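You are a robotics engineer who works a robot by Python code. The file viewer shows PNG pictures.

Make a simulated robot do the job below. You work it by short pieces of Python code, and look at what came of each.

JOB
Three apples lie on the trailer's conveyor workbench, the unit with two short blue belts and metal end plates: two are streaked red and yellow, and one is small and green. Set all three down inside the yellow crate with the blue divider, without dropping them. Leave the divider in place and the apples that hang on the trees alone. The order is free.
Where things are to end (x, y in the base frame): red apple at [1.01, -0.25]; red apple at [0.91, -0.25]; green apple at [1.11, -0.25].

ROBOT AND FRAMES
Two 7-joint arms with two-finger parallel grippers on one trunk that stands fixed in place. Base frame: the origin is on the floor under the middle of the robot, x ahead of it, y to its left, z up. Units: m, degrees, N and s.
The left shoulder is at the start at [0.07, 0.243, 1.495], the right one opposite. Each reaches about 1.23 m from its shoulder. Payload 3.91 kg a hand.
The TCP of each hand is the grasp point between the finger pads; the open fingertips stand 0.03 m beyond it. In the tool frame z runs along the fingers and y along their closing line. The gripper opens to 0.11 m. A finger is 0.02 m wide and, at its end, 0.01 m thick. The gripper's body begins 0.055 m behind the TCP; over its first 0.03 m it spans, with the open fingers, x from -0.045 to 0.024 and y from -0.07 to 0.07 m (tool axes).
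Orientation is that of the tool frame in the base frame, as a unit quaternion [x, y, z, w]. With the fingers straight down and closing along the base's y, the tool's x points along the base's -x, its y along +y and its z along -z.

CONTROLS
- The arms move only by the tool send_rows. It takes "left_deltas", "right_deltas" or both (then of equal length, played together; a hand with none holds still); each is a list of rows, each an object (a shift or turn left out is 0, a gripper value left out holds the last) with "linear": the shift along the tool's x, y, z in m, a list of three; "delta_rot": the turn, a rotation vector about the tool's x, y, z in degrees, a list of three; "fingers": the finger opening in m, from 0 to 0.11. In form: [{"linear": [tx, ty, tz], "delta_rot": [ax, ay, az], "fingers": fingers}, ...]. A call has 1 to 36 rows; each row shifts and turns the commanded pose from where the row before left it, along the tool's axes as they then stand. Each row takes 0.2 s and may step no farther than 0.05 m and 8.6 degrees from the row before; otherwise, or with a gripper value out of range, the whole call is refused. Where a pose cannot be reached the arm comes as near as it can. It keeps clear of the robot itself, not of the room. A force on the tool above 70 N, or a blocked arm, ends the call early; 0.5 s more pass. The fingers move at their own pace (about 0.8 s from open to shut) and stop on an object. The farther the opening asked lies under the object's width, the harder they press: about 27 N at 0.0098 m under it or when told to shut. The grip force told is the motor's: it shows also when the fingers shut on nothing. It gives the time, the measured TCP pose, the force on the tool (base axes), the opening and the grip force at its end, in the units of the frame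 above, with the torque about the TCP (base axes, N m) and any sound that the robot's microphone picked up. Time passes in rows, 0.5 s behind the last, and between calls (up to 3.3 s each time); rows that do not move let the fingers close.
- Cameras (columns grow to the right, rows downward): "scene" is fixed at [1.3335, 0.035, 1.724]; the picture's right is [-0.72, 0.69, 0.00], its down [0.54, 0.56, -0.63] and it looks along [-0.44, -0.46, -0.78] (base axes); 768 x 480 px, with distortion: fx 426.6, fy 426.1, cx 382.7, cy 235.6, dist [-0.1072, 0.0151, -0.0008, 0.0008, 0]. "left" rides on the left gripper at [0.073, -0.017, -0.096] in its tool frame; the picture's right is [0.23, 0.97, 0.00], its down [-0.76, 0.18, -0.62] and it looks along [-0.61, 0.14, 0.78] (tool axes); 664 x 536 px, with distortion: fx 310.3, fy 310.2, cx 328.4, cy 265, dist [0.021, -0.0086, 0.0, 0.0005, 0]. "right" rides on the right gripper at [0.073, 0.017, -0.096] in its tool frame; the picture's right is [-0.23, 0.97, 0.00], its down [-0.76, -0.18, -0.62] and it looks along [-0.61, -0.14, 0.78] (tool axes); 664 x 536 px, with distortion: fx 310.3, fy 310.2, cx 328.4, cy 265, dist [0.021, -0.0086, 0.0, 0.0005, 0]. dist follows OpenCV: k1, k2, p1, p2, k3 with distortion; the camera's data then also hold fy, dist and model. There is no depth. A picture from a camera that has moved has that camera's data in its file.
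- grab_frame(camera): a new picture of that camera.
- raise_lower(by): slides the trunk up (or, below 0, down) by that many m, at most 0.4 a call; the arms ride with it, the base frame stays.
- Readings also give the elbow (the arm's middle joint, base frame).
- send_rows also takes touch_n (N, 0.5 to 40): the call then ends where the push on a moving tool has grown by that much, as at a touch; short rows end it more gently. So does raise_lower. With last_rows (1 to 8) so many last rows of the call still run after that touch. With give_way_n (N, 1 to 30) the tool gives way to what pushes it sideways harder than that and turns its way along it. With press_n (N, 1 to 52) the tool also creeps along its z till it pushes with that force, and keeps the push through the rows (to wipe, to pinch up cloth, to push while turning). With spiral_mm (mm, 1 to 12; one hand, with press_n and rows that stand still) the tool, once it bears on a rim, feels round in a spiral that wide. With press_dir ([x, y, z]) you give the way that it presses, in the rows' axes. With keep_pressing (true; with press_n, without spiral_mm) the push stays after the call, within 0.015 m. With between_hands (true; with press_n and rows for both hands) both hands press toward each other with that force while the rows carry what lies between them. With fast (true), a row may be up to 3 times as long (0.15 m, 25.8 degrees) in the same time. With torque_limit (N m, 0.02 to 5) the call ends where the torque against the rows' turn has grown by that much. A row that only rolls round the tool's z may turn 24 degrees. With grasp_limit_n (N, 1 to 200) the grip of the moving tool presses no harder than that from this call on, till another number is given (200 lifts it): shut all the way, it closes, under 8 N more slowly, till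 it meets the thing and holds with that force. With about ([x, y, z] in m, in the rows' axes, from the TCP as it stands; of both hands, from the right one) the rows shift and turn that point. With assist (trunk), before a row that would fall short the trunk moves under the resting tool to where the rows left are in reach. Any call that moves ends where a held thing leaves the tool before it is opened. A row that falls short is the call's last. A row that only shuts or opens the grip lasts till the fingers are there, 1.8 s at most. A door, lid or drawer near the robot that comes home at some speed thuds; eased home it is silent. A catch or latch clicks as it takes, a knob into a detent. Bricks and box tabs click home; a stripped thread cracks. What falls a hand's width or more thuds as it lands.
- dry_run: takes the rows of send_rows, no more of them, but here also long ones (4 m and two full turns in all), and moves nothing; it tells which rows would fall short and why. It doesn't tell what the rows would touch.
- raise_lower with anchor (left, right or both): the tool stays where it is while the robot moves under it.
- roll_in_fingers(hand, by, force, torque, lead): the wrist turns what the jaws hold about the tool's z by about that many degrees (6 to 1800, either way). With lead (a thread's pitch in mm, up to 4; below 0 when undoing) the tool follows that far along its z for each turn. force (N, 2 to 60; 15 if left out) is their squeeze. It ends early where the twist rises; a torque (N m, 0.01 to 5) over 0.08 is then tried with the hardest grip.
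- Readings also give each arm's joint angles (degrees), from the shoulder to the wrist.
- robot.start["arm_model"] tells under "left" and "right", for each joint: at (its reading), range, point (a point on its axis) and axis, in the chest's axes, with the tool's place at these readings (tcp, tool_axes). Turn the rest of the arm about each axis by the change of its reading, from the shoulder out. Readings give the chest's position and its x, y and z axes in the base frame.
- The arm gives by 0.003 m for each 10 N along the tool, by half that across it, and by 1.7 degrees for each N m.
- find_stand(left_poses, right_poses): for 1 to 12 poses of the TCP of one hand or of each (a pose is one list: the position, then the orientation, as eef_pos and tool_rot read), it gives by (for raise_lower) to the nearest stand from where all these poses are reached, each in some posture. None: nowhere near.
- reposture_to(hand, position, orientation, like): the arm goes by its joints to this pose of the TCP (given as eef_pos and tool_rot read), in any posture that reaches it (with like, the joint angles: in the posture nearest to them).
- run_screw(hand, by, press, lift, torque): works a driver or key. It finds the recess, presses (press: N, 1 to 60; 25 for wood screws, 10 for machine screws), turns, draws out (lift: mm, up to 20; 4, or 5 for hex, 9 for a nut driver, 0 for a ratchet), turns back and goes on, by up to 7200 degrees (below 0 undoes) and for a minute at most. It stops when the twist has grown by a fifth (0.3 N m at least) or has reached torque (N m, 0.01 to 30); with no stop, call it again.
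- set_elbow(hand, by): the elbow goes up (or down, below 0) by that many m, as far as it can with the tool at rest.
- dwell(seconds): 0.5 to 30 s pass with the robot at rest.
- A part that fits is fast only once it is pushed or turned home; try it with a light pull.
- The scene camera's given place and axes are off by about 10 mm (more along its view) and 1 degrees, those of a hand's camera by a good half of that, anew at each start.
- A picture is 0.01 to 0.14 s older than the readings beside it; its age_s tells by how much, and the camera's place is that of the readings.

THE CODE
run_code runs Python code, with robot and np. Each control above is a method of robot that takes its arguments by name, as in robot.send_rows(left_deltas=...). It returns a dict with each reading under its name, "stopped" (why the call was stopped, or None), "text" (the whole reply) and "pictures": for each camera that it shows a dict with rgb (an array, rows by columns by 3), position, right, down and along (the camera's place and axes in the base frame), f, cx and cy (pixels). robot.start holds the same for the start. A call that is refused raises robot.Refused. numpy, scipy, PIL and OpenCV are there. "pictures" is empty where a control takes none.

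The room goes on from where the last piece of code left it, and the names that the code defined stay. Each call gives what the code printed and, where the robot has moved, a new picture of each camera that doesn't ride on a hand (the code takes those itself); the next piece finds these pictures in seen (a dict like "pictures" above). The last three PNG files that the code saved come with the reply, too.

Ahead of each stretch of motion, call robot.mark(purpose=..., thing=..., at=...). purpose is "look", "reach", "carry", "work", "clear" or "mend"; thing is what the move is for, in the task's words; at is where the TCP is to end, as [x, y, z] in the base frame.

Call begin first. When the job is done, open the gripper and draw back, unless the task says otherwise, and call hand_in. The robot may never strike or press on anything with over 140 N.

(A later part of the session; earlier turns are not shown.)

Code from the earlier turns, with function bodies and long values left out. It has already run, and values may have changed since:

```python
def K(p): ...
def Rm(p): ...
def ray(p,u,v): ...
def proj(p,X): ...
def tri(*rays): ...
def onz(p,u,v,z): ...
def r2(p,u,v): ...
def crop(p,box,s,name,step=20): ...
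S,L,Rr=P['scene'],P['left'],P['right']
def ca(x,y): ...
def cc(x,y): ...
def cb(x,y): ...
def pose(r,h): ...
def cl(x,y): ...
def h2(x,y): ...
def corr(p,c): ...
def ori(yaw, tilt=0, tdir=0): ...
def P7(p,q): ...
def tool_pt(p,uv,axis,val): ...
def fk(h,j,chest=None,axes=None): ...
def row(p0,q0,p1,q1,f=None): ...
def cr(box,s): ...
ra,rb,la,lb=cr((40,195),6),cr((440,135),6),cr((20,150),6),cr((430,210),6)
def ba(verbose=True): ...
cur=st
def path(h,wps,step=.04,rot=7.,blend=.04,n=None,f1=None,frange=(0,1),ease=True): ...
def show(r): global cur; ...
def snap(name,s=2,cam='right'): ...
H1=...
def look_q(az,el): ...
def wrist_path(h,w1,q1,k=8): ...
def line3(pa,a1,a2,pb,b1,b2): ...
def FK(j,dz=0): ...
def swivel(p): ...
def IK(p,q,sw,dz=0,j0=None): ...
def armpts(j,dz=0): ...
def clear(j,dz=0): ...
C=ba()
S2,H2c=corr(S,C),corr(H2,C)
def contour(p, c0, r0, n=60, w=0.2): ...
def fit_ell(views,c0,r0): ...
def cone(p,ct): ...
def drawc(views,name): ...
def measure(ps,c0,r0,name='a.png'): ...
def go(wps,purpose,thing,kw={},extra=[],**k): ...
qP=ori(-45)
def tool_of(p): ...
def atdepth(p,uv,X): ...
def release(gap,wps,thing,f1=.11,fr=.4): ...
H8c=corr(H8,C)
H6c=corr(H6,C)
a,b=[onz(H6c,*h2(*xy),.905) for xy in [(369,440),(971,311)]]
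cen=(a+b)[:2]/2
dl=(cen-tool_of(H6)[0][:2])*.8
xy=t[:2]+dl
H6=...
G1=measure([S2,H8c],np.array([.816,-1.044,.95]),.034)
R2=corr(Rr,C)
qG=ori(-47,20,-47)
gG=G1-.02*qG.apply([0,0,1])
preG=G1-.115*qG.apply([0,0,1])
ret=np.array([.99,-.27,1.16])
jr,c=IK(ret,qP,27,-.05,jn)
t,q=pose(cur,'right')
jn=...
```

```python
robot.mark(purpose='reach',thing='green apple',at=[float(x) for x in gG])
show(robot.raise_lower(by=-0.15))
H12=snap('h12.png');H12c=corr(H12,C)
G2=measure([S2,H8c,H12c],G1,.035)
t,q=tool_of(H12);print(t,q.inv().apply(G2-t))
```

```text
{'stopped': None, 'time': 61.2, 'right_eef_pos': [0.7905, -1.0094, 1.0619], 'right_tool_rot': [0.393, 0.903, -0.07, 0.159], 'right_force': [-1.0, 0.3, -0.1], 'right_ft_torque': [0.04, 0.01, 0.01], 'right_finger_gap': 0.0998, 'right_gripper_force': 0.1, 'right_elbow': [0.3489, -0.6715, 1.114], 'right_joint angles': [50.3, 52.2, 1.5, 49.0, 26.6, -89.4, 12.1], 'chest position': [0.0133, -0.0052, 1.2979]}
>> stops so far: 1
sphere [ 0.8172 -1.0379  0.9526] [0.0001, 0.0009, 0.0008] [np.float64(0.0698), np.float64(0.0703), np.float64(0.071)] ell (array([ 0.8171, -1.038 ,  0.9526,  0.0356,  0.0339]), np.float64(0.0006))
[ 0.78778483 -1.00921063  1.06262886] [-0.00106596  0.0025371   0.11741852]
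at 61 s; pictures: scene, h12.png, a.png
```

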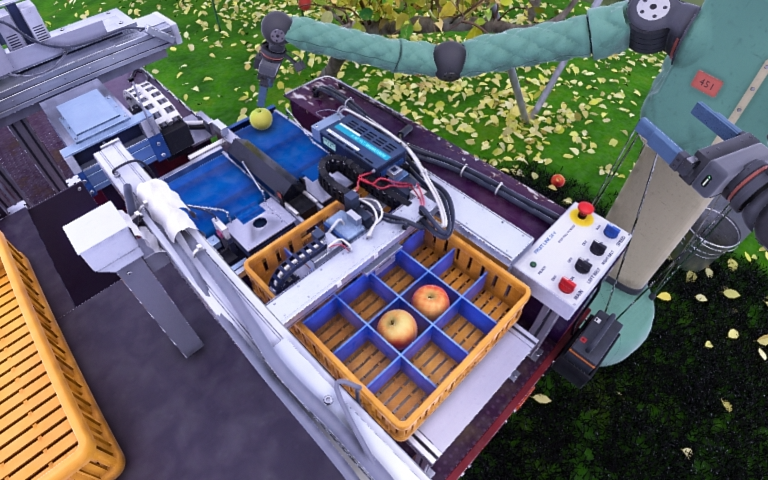

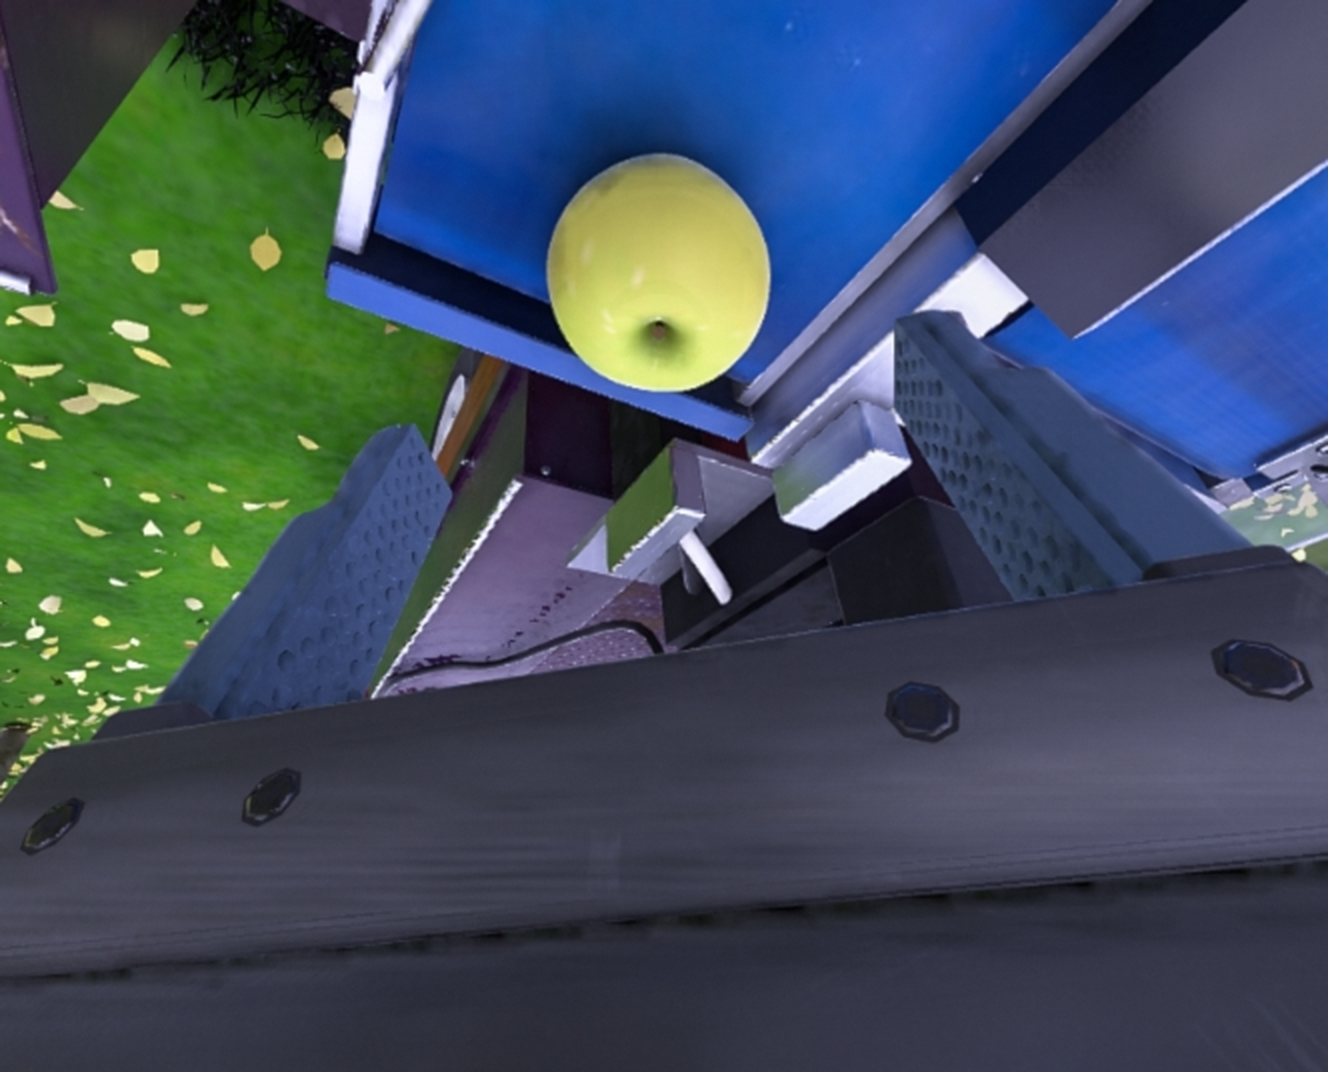

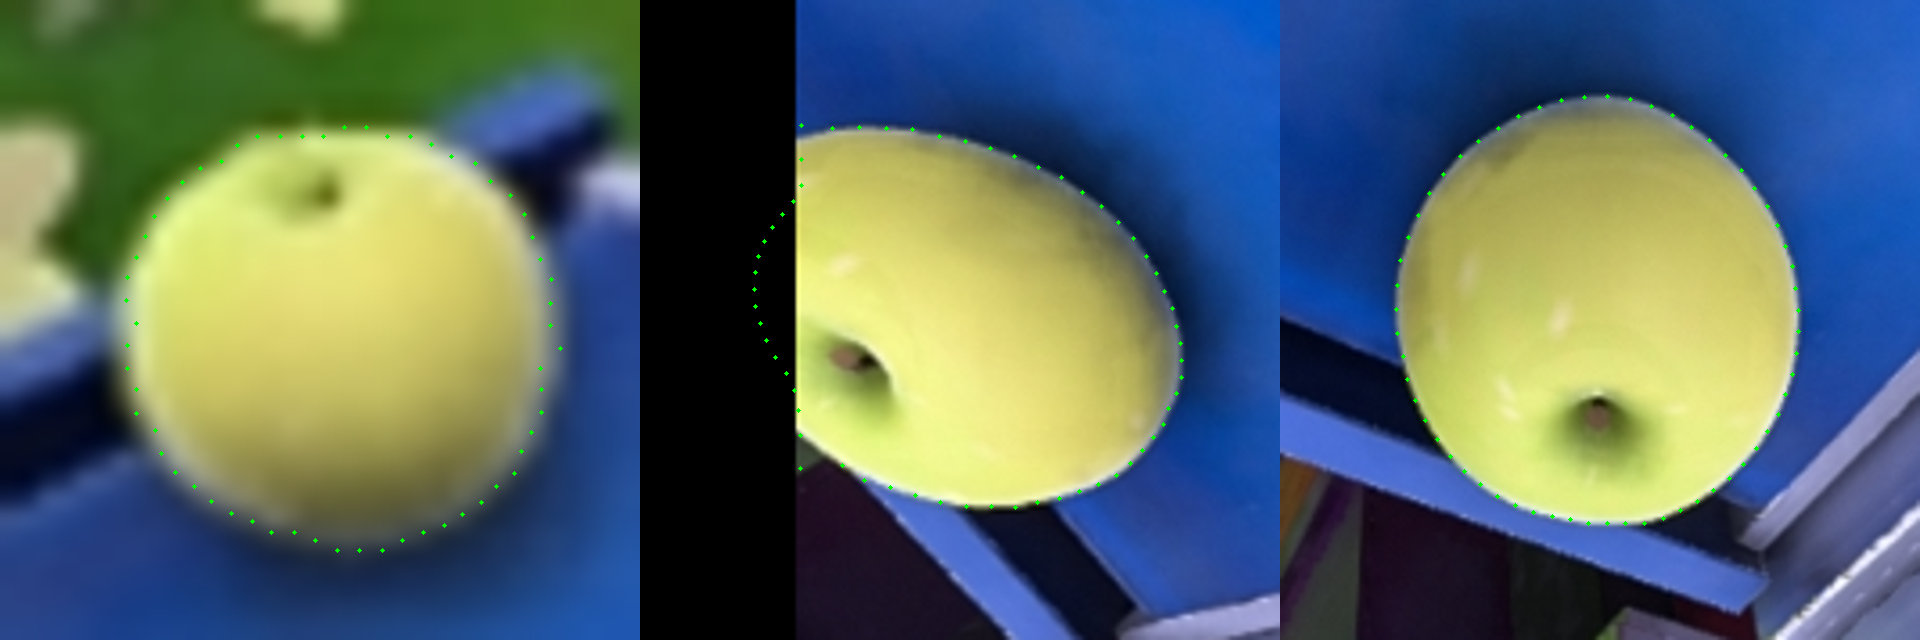

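```python
t,q=pose(cur,'right');gG=t+(G2-tool_of(H12)[0])-.023*qG.apply([0,0,1])
if go([(gG,qG)],'reach','green apple',step=.02):
    H13=snap('h13.png');H13c=corr(H13,C)
    t,q=tool_of(H13);ct=contour(H13c,G2,.0355);(o,d),al=cone(H13c,ct);rel=q.inv().apply(o+d*.035/np.sin(al)-t);print(rel,q.inv().apply(G2-t))
    if abs(rel[0])<.004 and abs(rel[1])<.004 and .015<rel[2]<.026:
        show(robot.send_rows(right_deltas=[{'fingers':0.055}],grasp_limit_n=18))
        H14=snap('h14.png')
```

```text
{'stopped': None, 'time': 63.4, 'right_eef_pos': [0.8148, -1.0311, 0.9727], 'right_tool_rot': [0.392, 0.903, -0.07, 0.159], 'right_force': [0.1, -0.8, -0.2], 'right_ft_torque': [0.01, -0.01, 0.0], 'right_finger_gap': 0.0998, 'right_gripper_force': 0.1, 'right_elbow': [0.3824, -0.649, 1.1266], 'right_joint angles': [55.6, 49.2, -1.2, 33.0, 24.0, -77.4, 7.9], 'chest position': [0.0136, -0.0052, 1.2978]}
>> right joints allow a turn about the tool's z of: [170.0, -180.0]
>> stops so far: 1
rows 7 err [ 0.0002  0.0012 -0.0008] [-0.08  0.06  0.05] swivel -63.0 (np.float64(0.238), np.float64(1.122))
[-0.00056887 -0.00097185  0.02113716] [-0.00121515 -0.00253835  0.02264368]
{'stopped': None, 'time': 65.6, 'right_eef_pos': [0.8144, -1.0313, 0.9731], 'right_tool_rot': [0.393, 0.904, -0.067, 0.156], 'right_force': [0.0, 0.7, -0.7], 'right_ft_torque': [0.01, -0.01, 0.02], 'right_finger_gap': 0.0681, 'right_gripper_force': 15.1, 'right_elbow': [0.3854, -0.6516, 1.1296], 'right_joint angles': [55.9, 49.1, -1.2, 32.7, 24.0, -77.7, 7.7], 'chest position': [0.0137, -0.0054, 1.2978]}
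>> right joints allow a turn about the tool's z of: [170.0, -180.0]
>> stops so far: 1
at 66 s; pictures: scene, h13.png, h14.png
```

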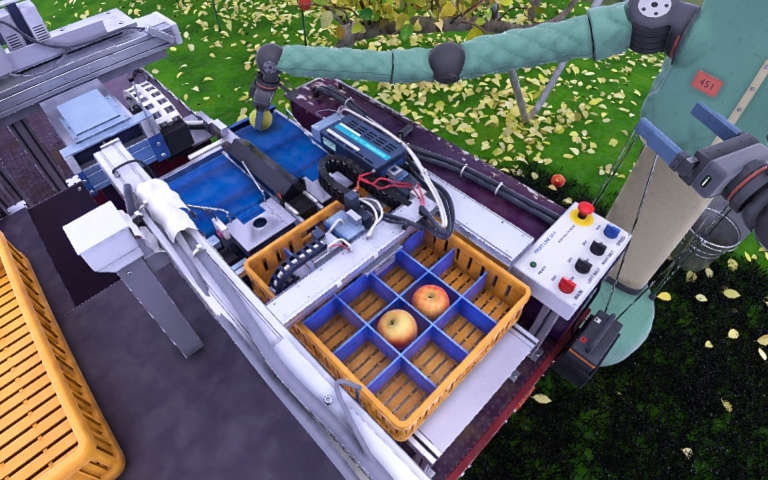

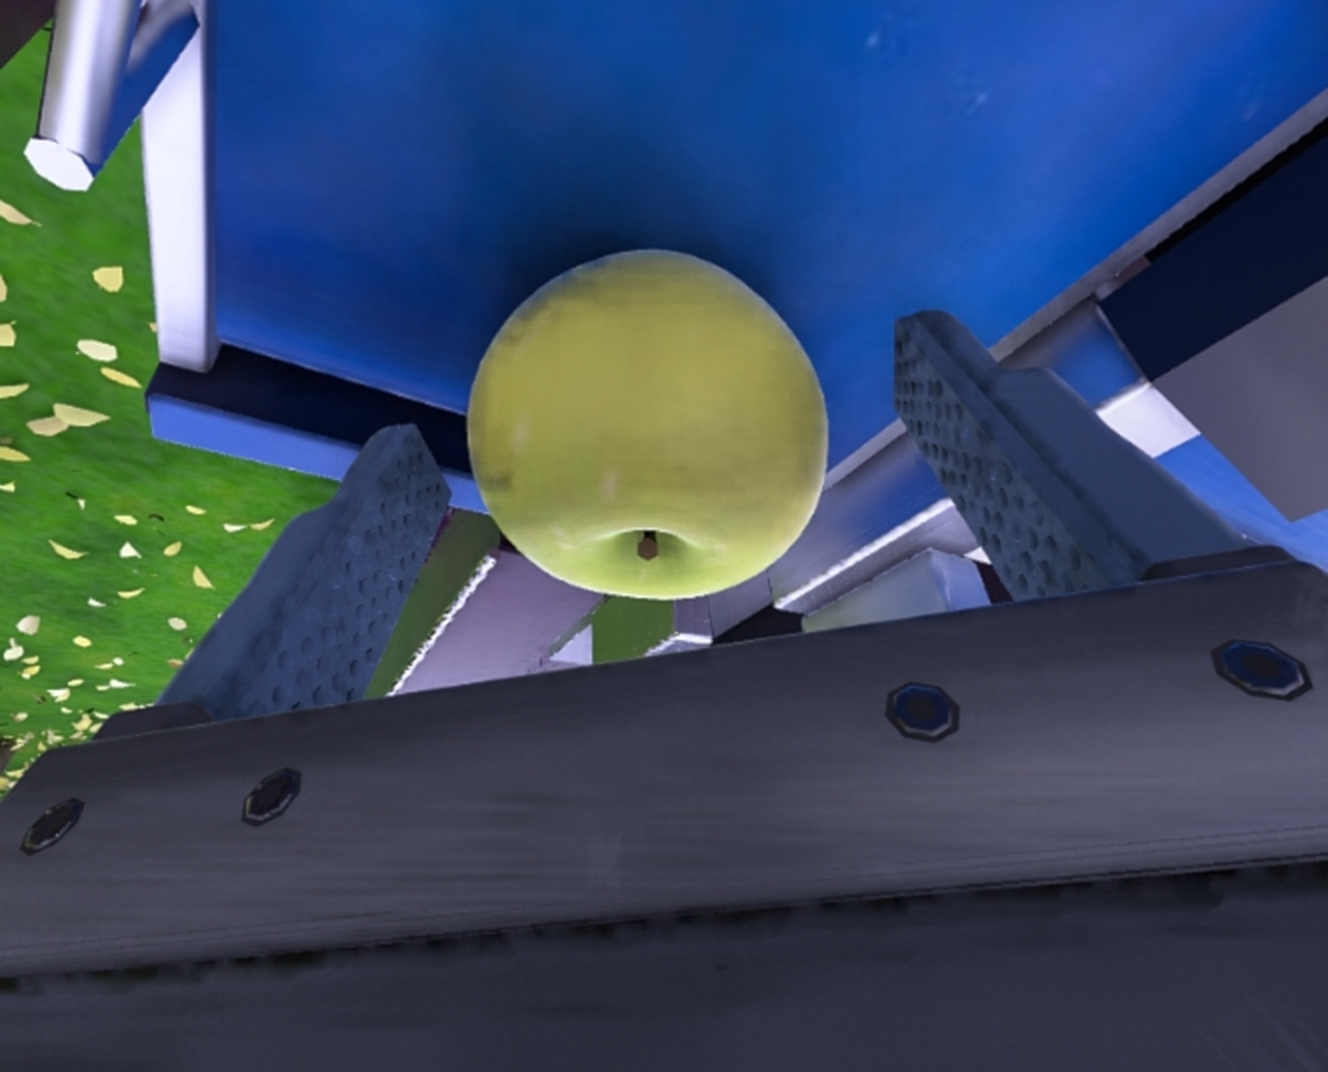

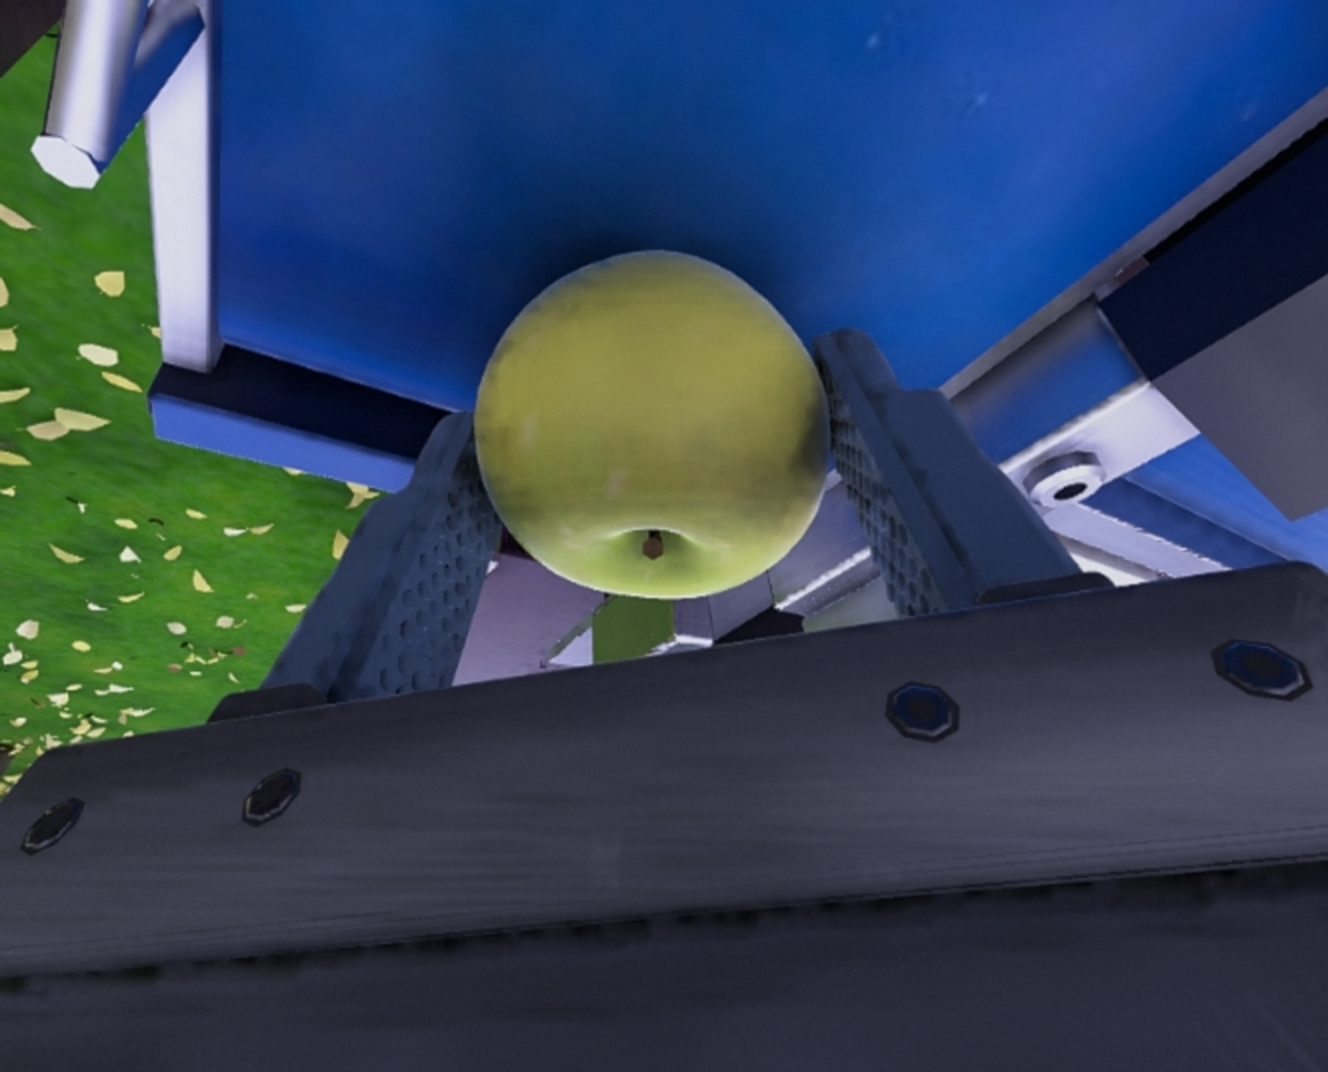

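```python
jn=np.array(cur['right_joint angles']);DZ=cur['chest position'][2]-1.496
for tl in (5,6,7,8):
    q3=ori(-45,tl,0);p3=np.array([1.109,-.25,.866])-.021*q3.apply([0,0,1]);t,q=pose(cur,'right')
    print(tl,IK(p3,q3,5,DZ,[80,20,-95,30,90,-70,60])[0].round(),robot.dry_run(right_deltas=[row(t,q,p3,q3)])['text'])
q3=ori(-45,7,0);lift=np.array([.83,-1.0,1.15]);up3=np.array([1.095,-.25,1.12])
jl,c=IK(lift,qG,-63,DZ,jn);j1,c=IK(up3,q3,5,DZ,[90,25,-95,45,90,-80,60]);print(jl.round(),j1.round(),c)
for u in np.linspace(0,1,11):
    j=jl+(j1-jl)*u;pp,qq=FK(j,DZ);print('  ',round(u,1),np.array(clear(j,DZ)[:2]),pp[3].round(3),pp[7].round(3),qq.apply([0,0,1]).round(2))
```

```text
5 [ 79.  12. -95.  25.  91. -72.  59.] every row is in reach
6 [ 79.  13. -96.  28.  90. -71.  60.] every row is in reach
7 [ 79.  14. -96.  30.  89. -70.  61.] every row is in reach
8 [ 79.  15. -96.  32.  89. -69.  63.] every row is in reach
[ 63.  51.  -7.  44.  25. -92.  12.] [ 93.  21. -96.  45.  92. -82.  69.] 5.571128564727026e-25
   0.0 [0.24  1.232] [ 0.402 -0.671  1.172] [ 0.83 -1.    1.15] [ 0.23 -0.25 -0.94]
   0.1 [0.272 1.216] [ 0.431 -0.649  1.178] [ 0.9   -0.921  1.147] [ 0.27 -0.2  -0.94]
   0.2 [0.289 1.205] [ 0.459 -0.626  1.186] [ 0.959 -0.837  1.145] [ 0.29 -0.15 -0.94]
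   0.3 [0.307 1.203] [ 0.484 -0.601  1.196] [ 1.008 -0.751  1.144] [ 0.3  -0.1  -0.95]
   0.4 [0.324 1.21 ] [ 0.508 -0.575  1.208] [ 1.046 -0.664  1.143] [ 0.3  -0.05 -0.95]
   0.5 [0.342 1.217] [ 0.53  -0.549  1.223] [ 1.073 -0.579  1.142] [ 0.29 -0.02 -0.96]
   0.6 [0.359 1.231] [ 0.549 -0.523  1.239] [ 1.091 -0.498  1.14 ] [ 0.26  0.01 -0.97]
   0.7 [0.376 1.248] [ 0.565 -0.496  1.256] [ 1.101 -0.423  1.136] [ 0.23  0.03 -0.97]
   0.8 [0.392 1.269] [ 0.579 -0.469  1.276] [ 1.103 -0.356  1.131] [ 0.2   0.03 -0.98]
   0.9 [0.408 1.294] [ 0.59  -0.442  1.296] [ 1.101 -0.298  1.126] [ 0.16  0.02 -0.99]
   1.0 [0.424 1.309] [ 0.599 -0.415  1.317] [ 1.095 -0.25   1.12 ] [ 0.12 -0.   -0.99]
at 66 s; pictures: scene
```

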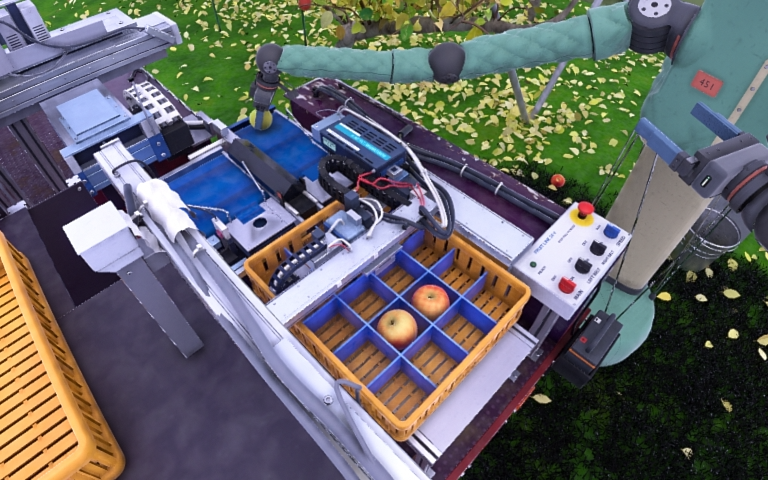

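```python
q3=ori(-45,6,0);z3=q3.apply([0,0,1]);up3=np.array([1.092,-.25,1.12])
if go([([.815,-1.025,1.04],qG),(lift,qG)],'carry','green apple to the crate cell at [1.11, -0.25]',step=.035) and cur['right_finger_gap']>.065:
    j1,c=IK(up3,q3,5,DZ,j1)
    robot.mark(purpose='carry',thing='green apple to the crate cell at [1.11, -0.25]',at=[float(x) for x in up3])
    show(robot.reposture_to(hand='right',position=[float(x) for x in up3],orientation=[float(x) for x in q3.as_quat()],like=[float(x) for x in j1]))
    H15=snap('h15.png')
    if not cur['stopped'] and cur['right_finger_gap']>.065 and cur['right_elbow'][2]>1.27 and go([([1.103,-.25,.985],q3)],'carry','green apple to the crate cell at [1.11, -0.25]',step=.03):
        H16=snap('h16.png');H16c=corr(H16,C)
        t,q=tool_of(H16);ct=contour(H16c,t+q.apply([0,0,.021]),.035);(o,d),al=cone(H16c,ct);print('cam tool',t.round(4),'apple rel',q.inv().apply(o+d*.035/np.sin(al)-t))
```

```text
{'stopped': None, 'time': 68.2, 'right_eef_pos': [0.8299, -0.9996, 1.1509], 'right_tool_rot': [0.391, 0.903, -0.071, 0.161], 'right_force': [0.9, -1.0, -1.3], 'right_ft_torque': [-0.02, -0.02, 0.01], 'right_finger_gap': 0.0681, 'right_gripper_force': 14.9, 'right_elbow': [0.3982, -0.657, 1.1763], 'right_joint angles': [63.3, 50.3, -3.0, 43.5, 21.4, -92.5, 10.4], 'chest position': [0.0125, -0.005, 1.2956]}
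>> right joints allow a turn about the tool's z of: [180.0, -190.0]
>> stops so far: 1
rows 8 err [-0.0001  0.0004  0.0009] [-0.29 -0.09  0.15] swivel -67.0 (np.float64(0.248), np.float64(1.228))
{'stopped': None, 'time': 71.9, 'right_eef_pos': [1.0914, -0.2486, 1.1198], 'right_tool_rot': [0.381, 0.923, 0.022, 0.049], 'right_force': [0.1, -0.6, -1.2], 'right_ft_torque': [-0.03, -0.03, 0.04], 'right_finger_gap': 0.0681, 'right_gripper_force': 14.6, 'right_elbow': [0.5827, -0.4135, 1.3131], 'right_joint angles': [92.1, 22.6, -91.3, 46.3, 89.0, -84.6, 68.8], 'chest position': [0.016, -0.0002, 1.2951]}
>> stops so far: 1
{'stopped': None, 'time': 73.7, 'right_eef_pos': [1.1014, -0.25, 0.9861], 'right_tool_rot': [0.382, 0.923, 0.016, 0.047], 'right_force': [0.1, 0.3, -0.8], 'right_ft_torque': [0.02, -0.01, 0.01], 'right_finger_gap': 0.0681, 'right_gripper_force': 14.8, 'right_elbow': [0.5887, -0.3844, 1.2449], 'right_joint angles': [84.5, 19.2, -92.1, 39.2, 87.3, -77.7, 65.5], 'chest position': [0.016, 0.0009, 1.2972]}
>> right joints allow a turn about the tool's z of: [110.0, -230.0]
>> stops so far: 1
rows 7 err [-0.0016  0.      0.0011] [-0.37  0.32  0.01] swivel 2.0 (np.float64(0.44), np.float64(1.179))
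cam tool [ 1.0996 -0.2487  0.9869] apple rel [-0.00126258 -0.00019817  0.02223783]
at 74 s; pictures: scene, h15.png, h16.png
```

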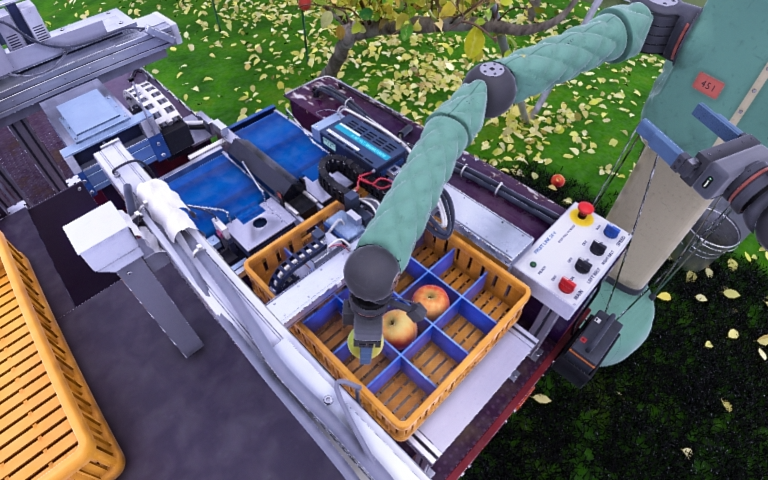

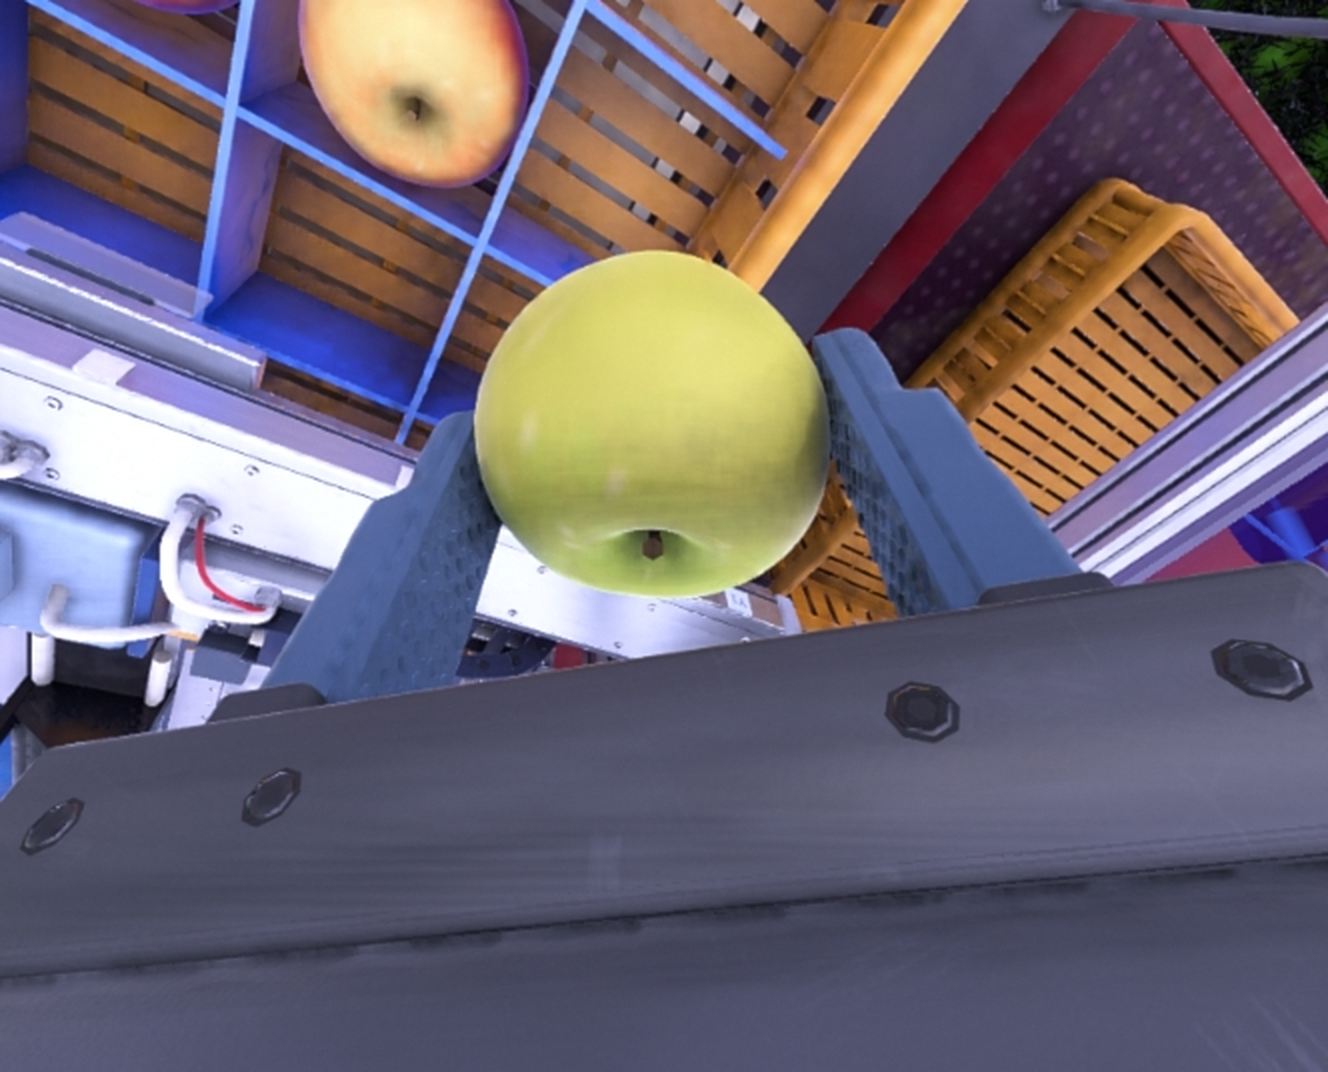

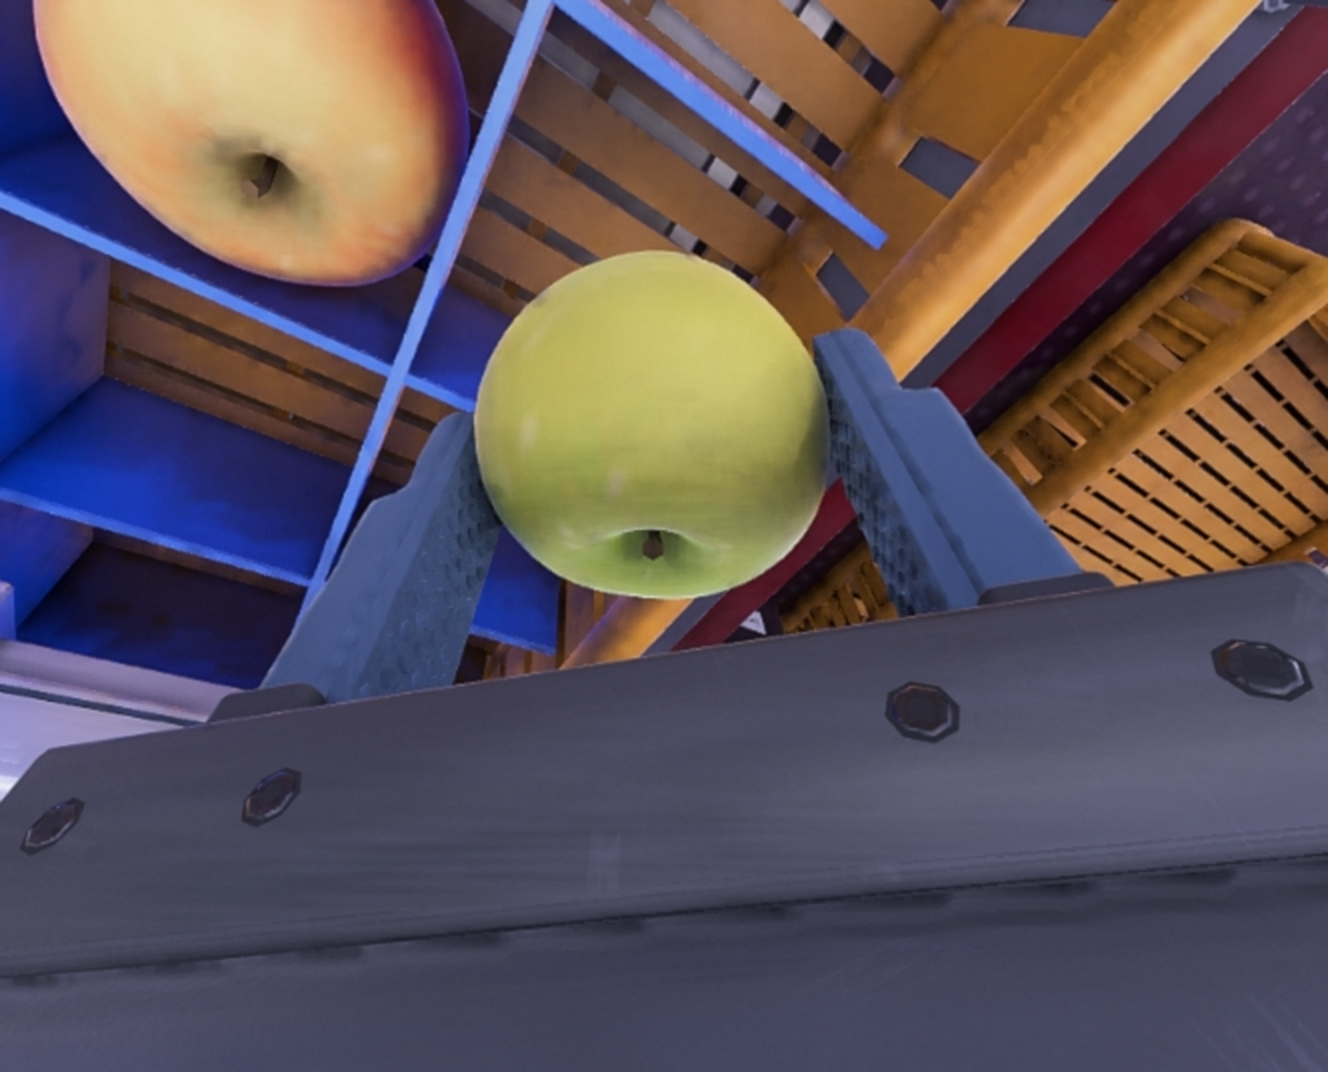

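```python
a,b=[onz(H16c,*h2(*xy),.905) for xy in [(398,376),(882,243)]];print(a,b)
cen=np.array([a[0]+.0505,(a[1]+b[1])/2]);dl=cen-tool_of(H16)[0][:2];print(cen,dl)
t,q=pose(cur,'right');xy=t[:2]+dl;th='green apple into the crate cell at [1.11, -0.25]'
if np.abs(dl).max()<.008 and go([([xy[0]-.001,xy[1],.925],q3)],'carry',th,step=.02):
    H6=snap('h6.png');tc=tool_of(H6)[0];print('cam tool',tc.round(4))
    if np.abs(tc[:2]-cen).max()<.004:
        t,q=pose(cur,'right');xy=t[:2]+.7*(cen-tc[:2])
        go([([*xy,.912],q),([*xy,.88],q)],'carry',th,kw=dict(touch_n=2.5),step=.004,blend=.003)
        H6=snap('h6.png');print('cam tool',tool_of(H6)[0].round(4))
    Sn=snap('s.png',cam='scene');crop(Sn,(290,250,450,410),6,'s.png')
```

```text
[ 1.0526 -0.2995  0.905 ] [ 1.1492 -0.1995  0.905 ]
[ 1.1031 -0.2495] [ 0.00352011 -0.00082471]
{'stopped': None, 'time': 75.3, 'right_eef_pos': [1.1053, -0.2506, 0.924], 'right_tool_rot': [0.383, 0.922, 0.02, 0.046], 'right_force': [0.0, 0.0, -1.0], 'right_ft_torque': [0.01, 0.01, 0.01], 'right_finger_gap': 0.0681, 'right_gripper_force': 14.5, 'right_elbow': [0.5915, -0.3608, 1.2073], 'right_joint angles': [80.6, 16.8, -90.7, 34.1, 85.9, -74.4, 62.9], 'chest position': [0.0159, 0.0009, 1.2973]}
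>> right joints allow a turn about the tool's z of: [110.0, -230.0]
>> stops so far: 1
rows 6 err [ 0.0014  0.0002 -0.001 ] [ 0.11  0.25 -0.11] swivel 0.0 (np.float64(0.446), np.float64(1.118))
cam tool [ 1.1029 -0.2497  0.9249]
{'stopped': "stopped in row 13 (right hand): the force on the tool changed by as much as was asked; the commanded pose now lies on the row's line, as far along as the tool got", 'time': 78.4, 'right_eef_pos': [1.1058, -0.2491, 0.8881], 'right_tool_rot': [0.381, 0.923, 0.019, 0.045], 'right_force': [0.5, 0.1, -0.6], 'right_ft_torque': [-0.02, 0.05, 0.01], 'right_finger_gap': 0.0681, 'right_gripper_force': 15.0, 'right_elbow': [0.5891, -0.3453, 1.1864], 'right_joint angles': [78.3, 14.9, -89.7, 30.2, 84.9, -72.6, 61.0], 'chest position': [0.0161, 0.0012, 1.2972]}
>> right joints allow a turn about the tool's z of: [110.0, -220.0]
>> stops so far: 1
>> stopped in row 13 (right hand): the force on the tool changed by as much as was asked; the commanded pose now lies on the row's line, as far along as the tool got
rows 14 err [0.0003 0.0013 0.0081] [-0.07  0.15  0.25] swivel -1.0 (np.float64(0.448), np.float64(1.081))
cam tool [ 1.1017 -0.2488  0.8881]
at 78 s; pictures: scene, h6.png, s.png
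```

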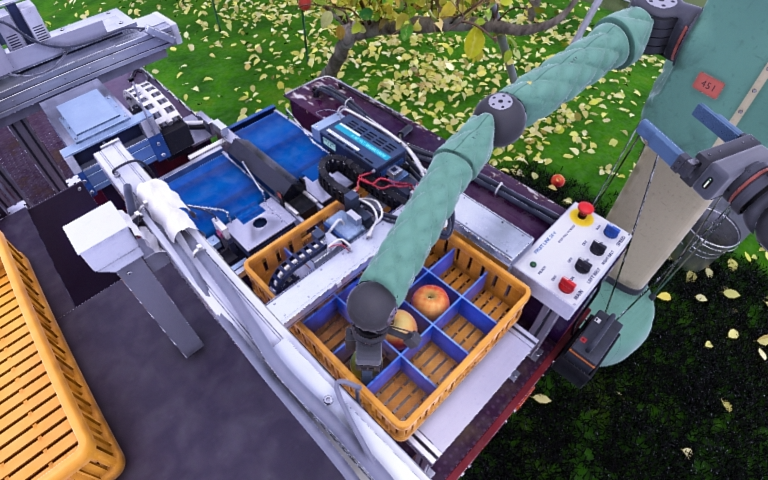

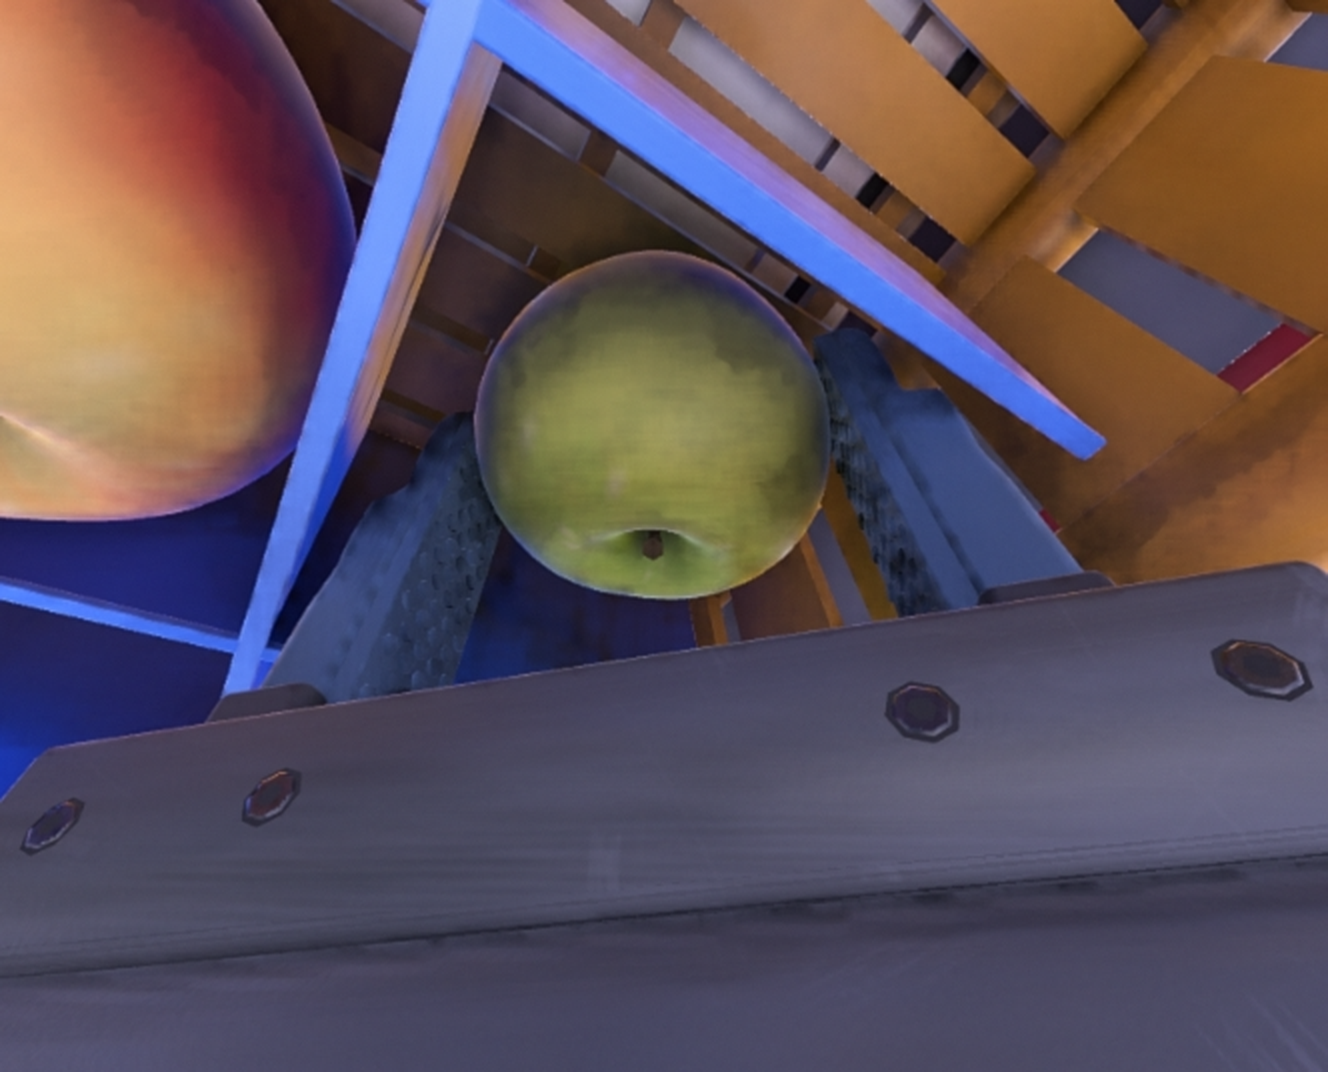

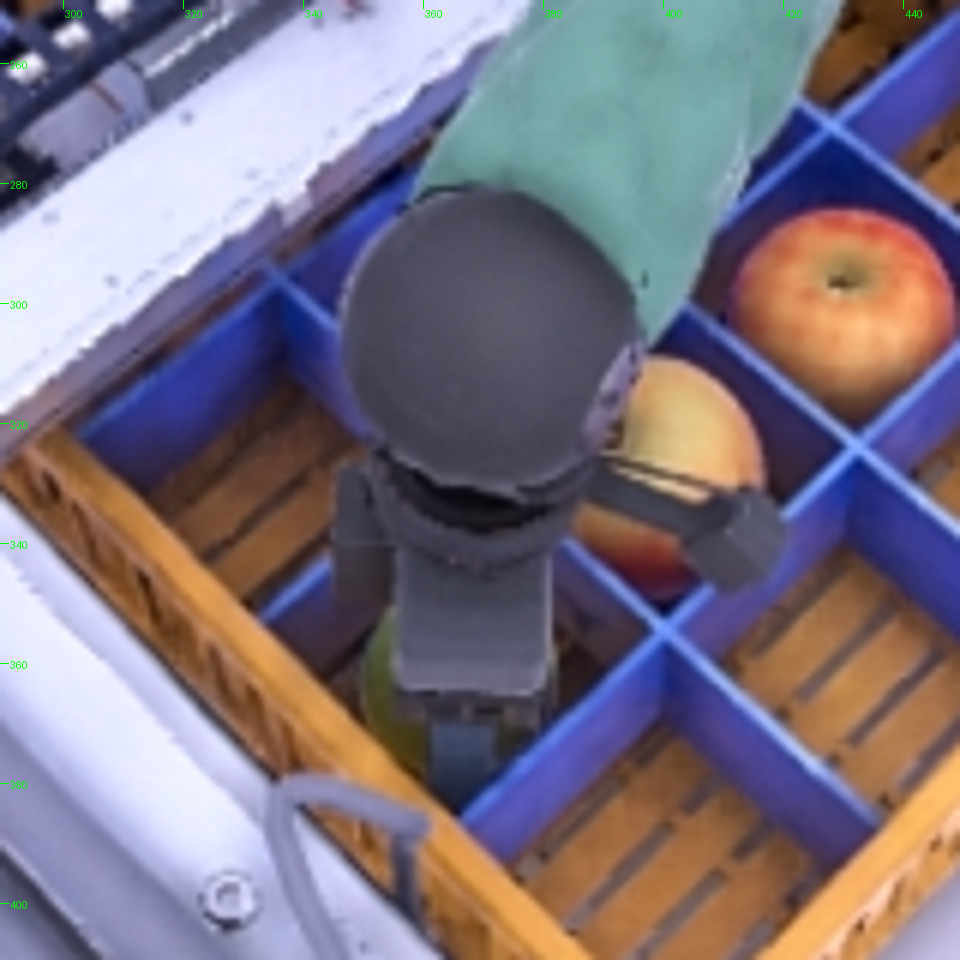

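```python
t,q=pose(cur,'right')
release(.0745,[([t[0]-.002,t[1],1.03],q),([1.0,-.26,1.16],q)],'green apple in the crate',fr=.45)
H17=snap('h17.png');H17c=corr(H17,C)
Sn=snap('s.png',cam='scene');Sc=corr(Sn,C)
for c0,r0 in [([.904,-.25,.88],.044),([1.004,-.25,.88],.044),([1.105,-.25,.868],.035)]:
    (o,d),al=cone(Sc,contour(Sc,np.array(c0),r0));print((o+d*(c0[2]-o[2])/d[2]).round(3))
V9=snap('v9.png',cam='left')
```

```text
{'stopped': None, 'time': 82.7, 'right_eef_pos': [0.997, -0.2638, 1.1585], 'right_tool_rot': [0.382, 0.923, 0.023, 0.047], 'right_force': [-0.2, -0.2, -0.1], 'right_ft_torque': [0.01, 0.04, 0.04], 'right_finger_gap': 0.1102, 'right_gripper_force': 0.0, 'right_elbow': [0.5357, -0.5199, 1.3207], 'right_joint angles': [92.6, 34.9, -87.4, 70.2, 87.1, -88.9, 80.2], 'chest position': [0.0149, 0.0001, 1.2957]}
>> right joints allow a turn about the tool's z of: [90.0, -250.0]
>> stops so far: 1
[ 0.901 -0.251  0.88 ]
[ 1.003 -0.256  0.88 ]
[ 1.103 -0.249  0.868]
at 83 s; pictures: scene, h17.png, s.png, v9.png
```

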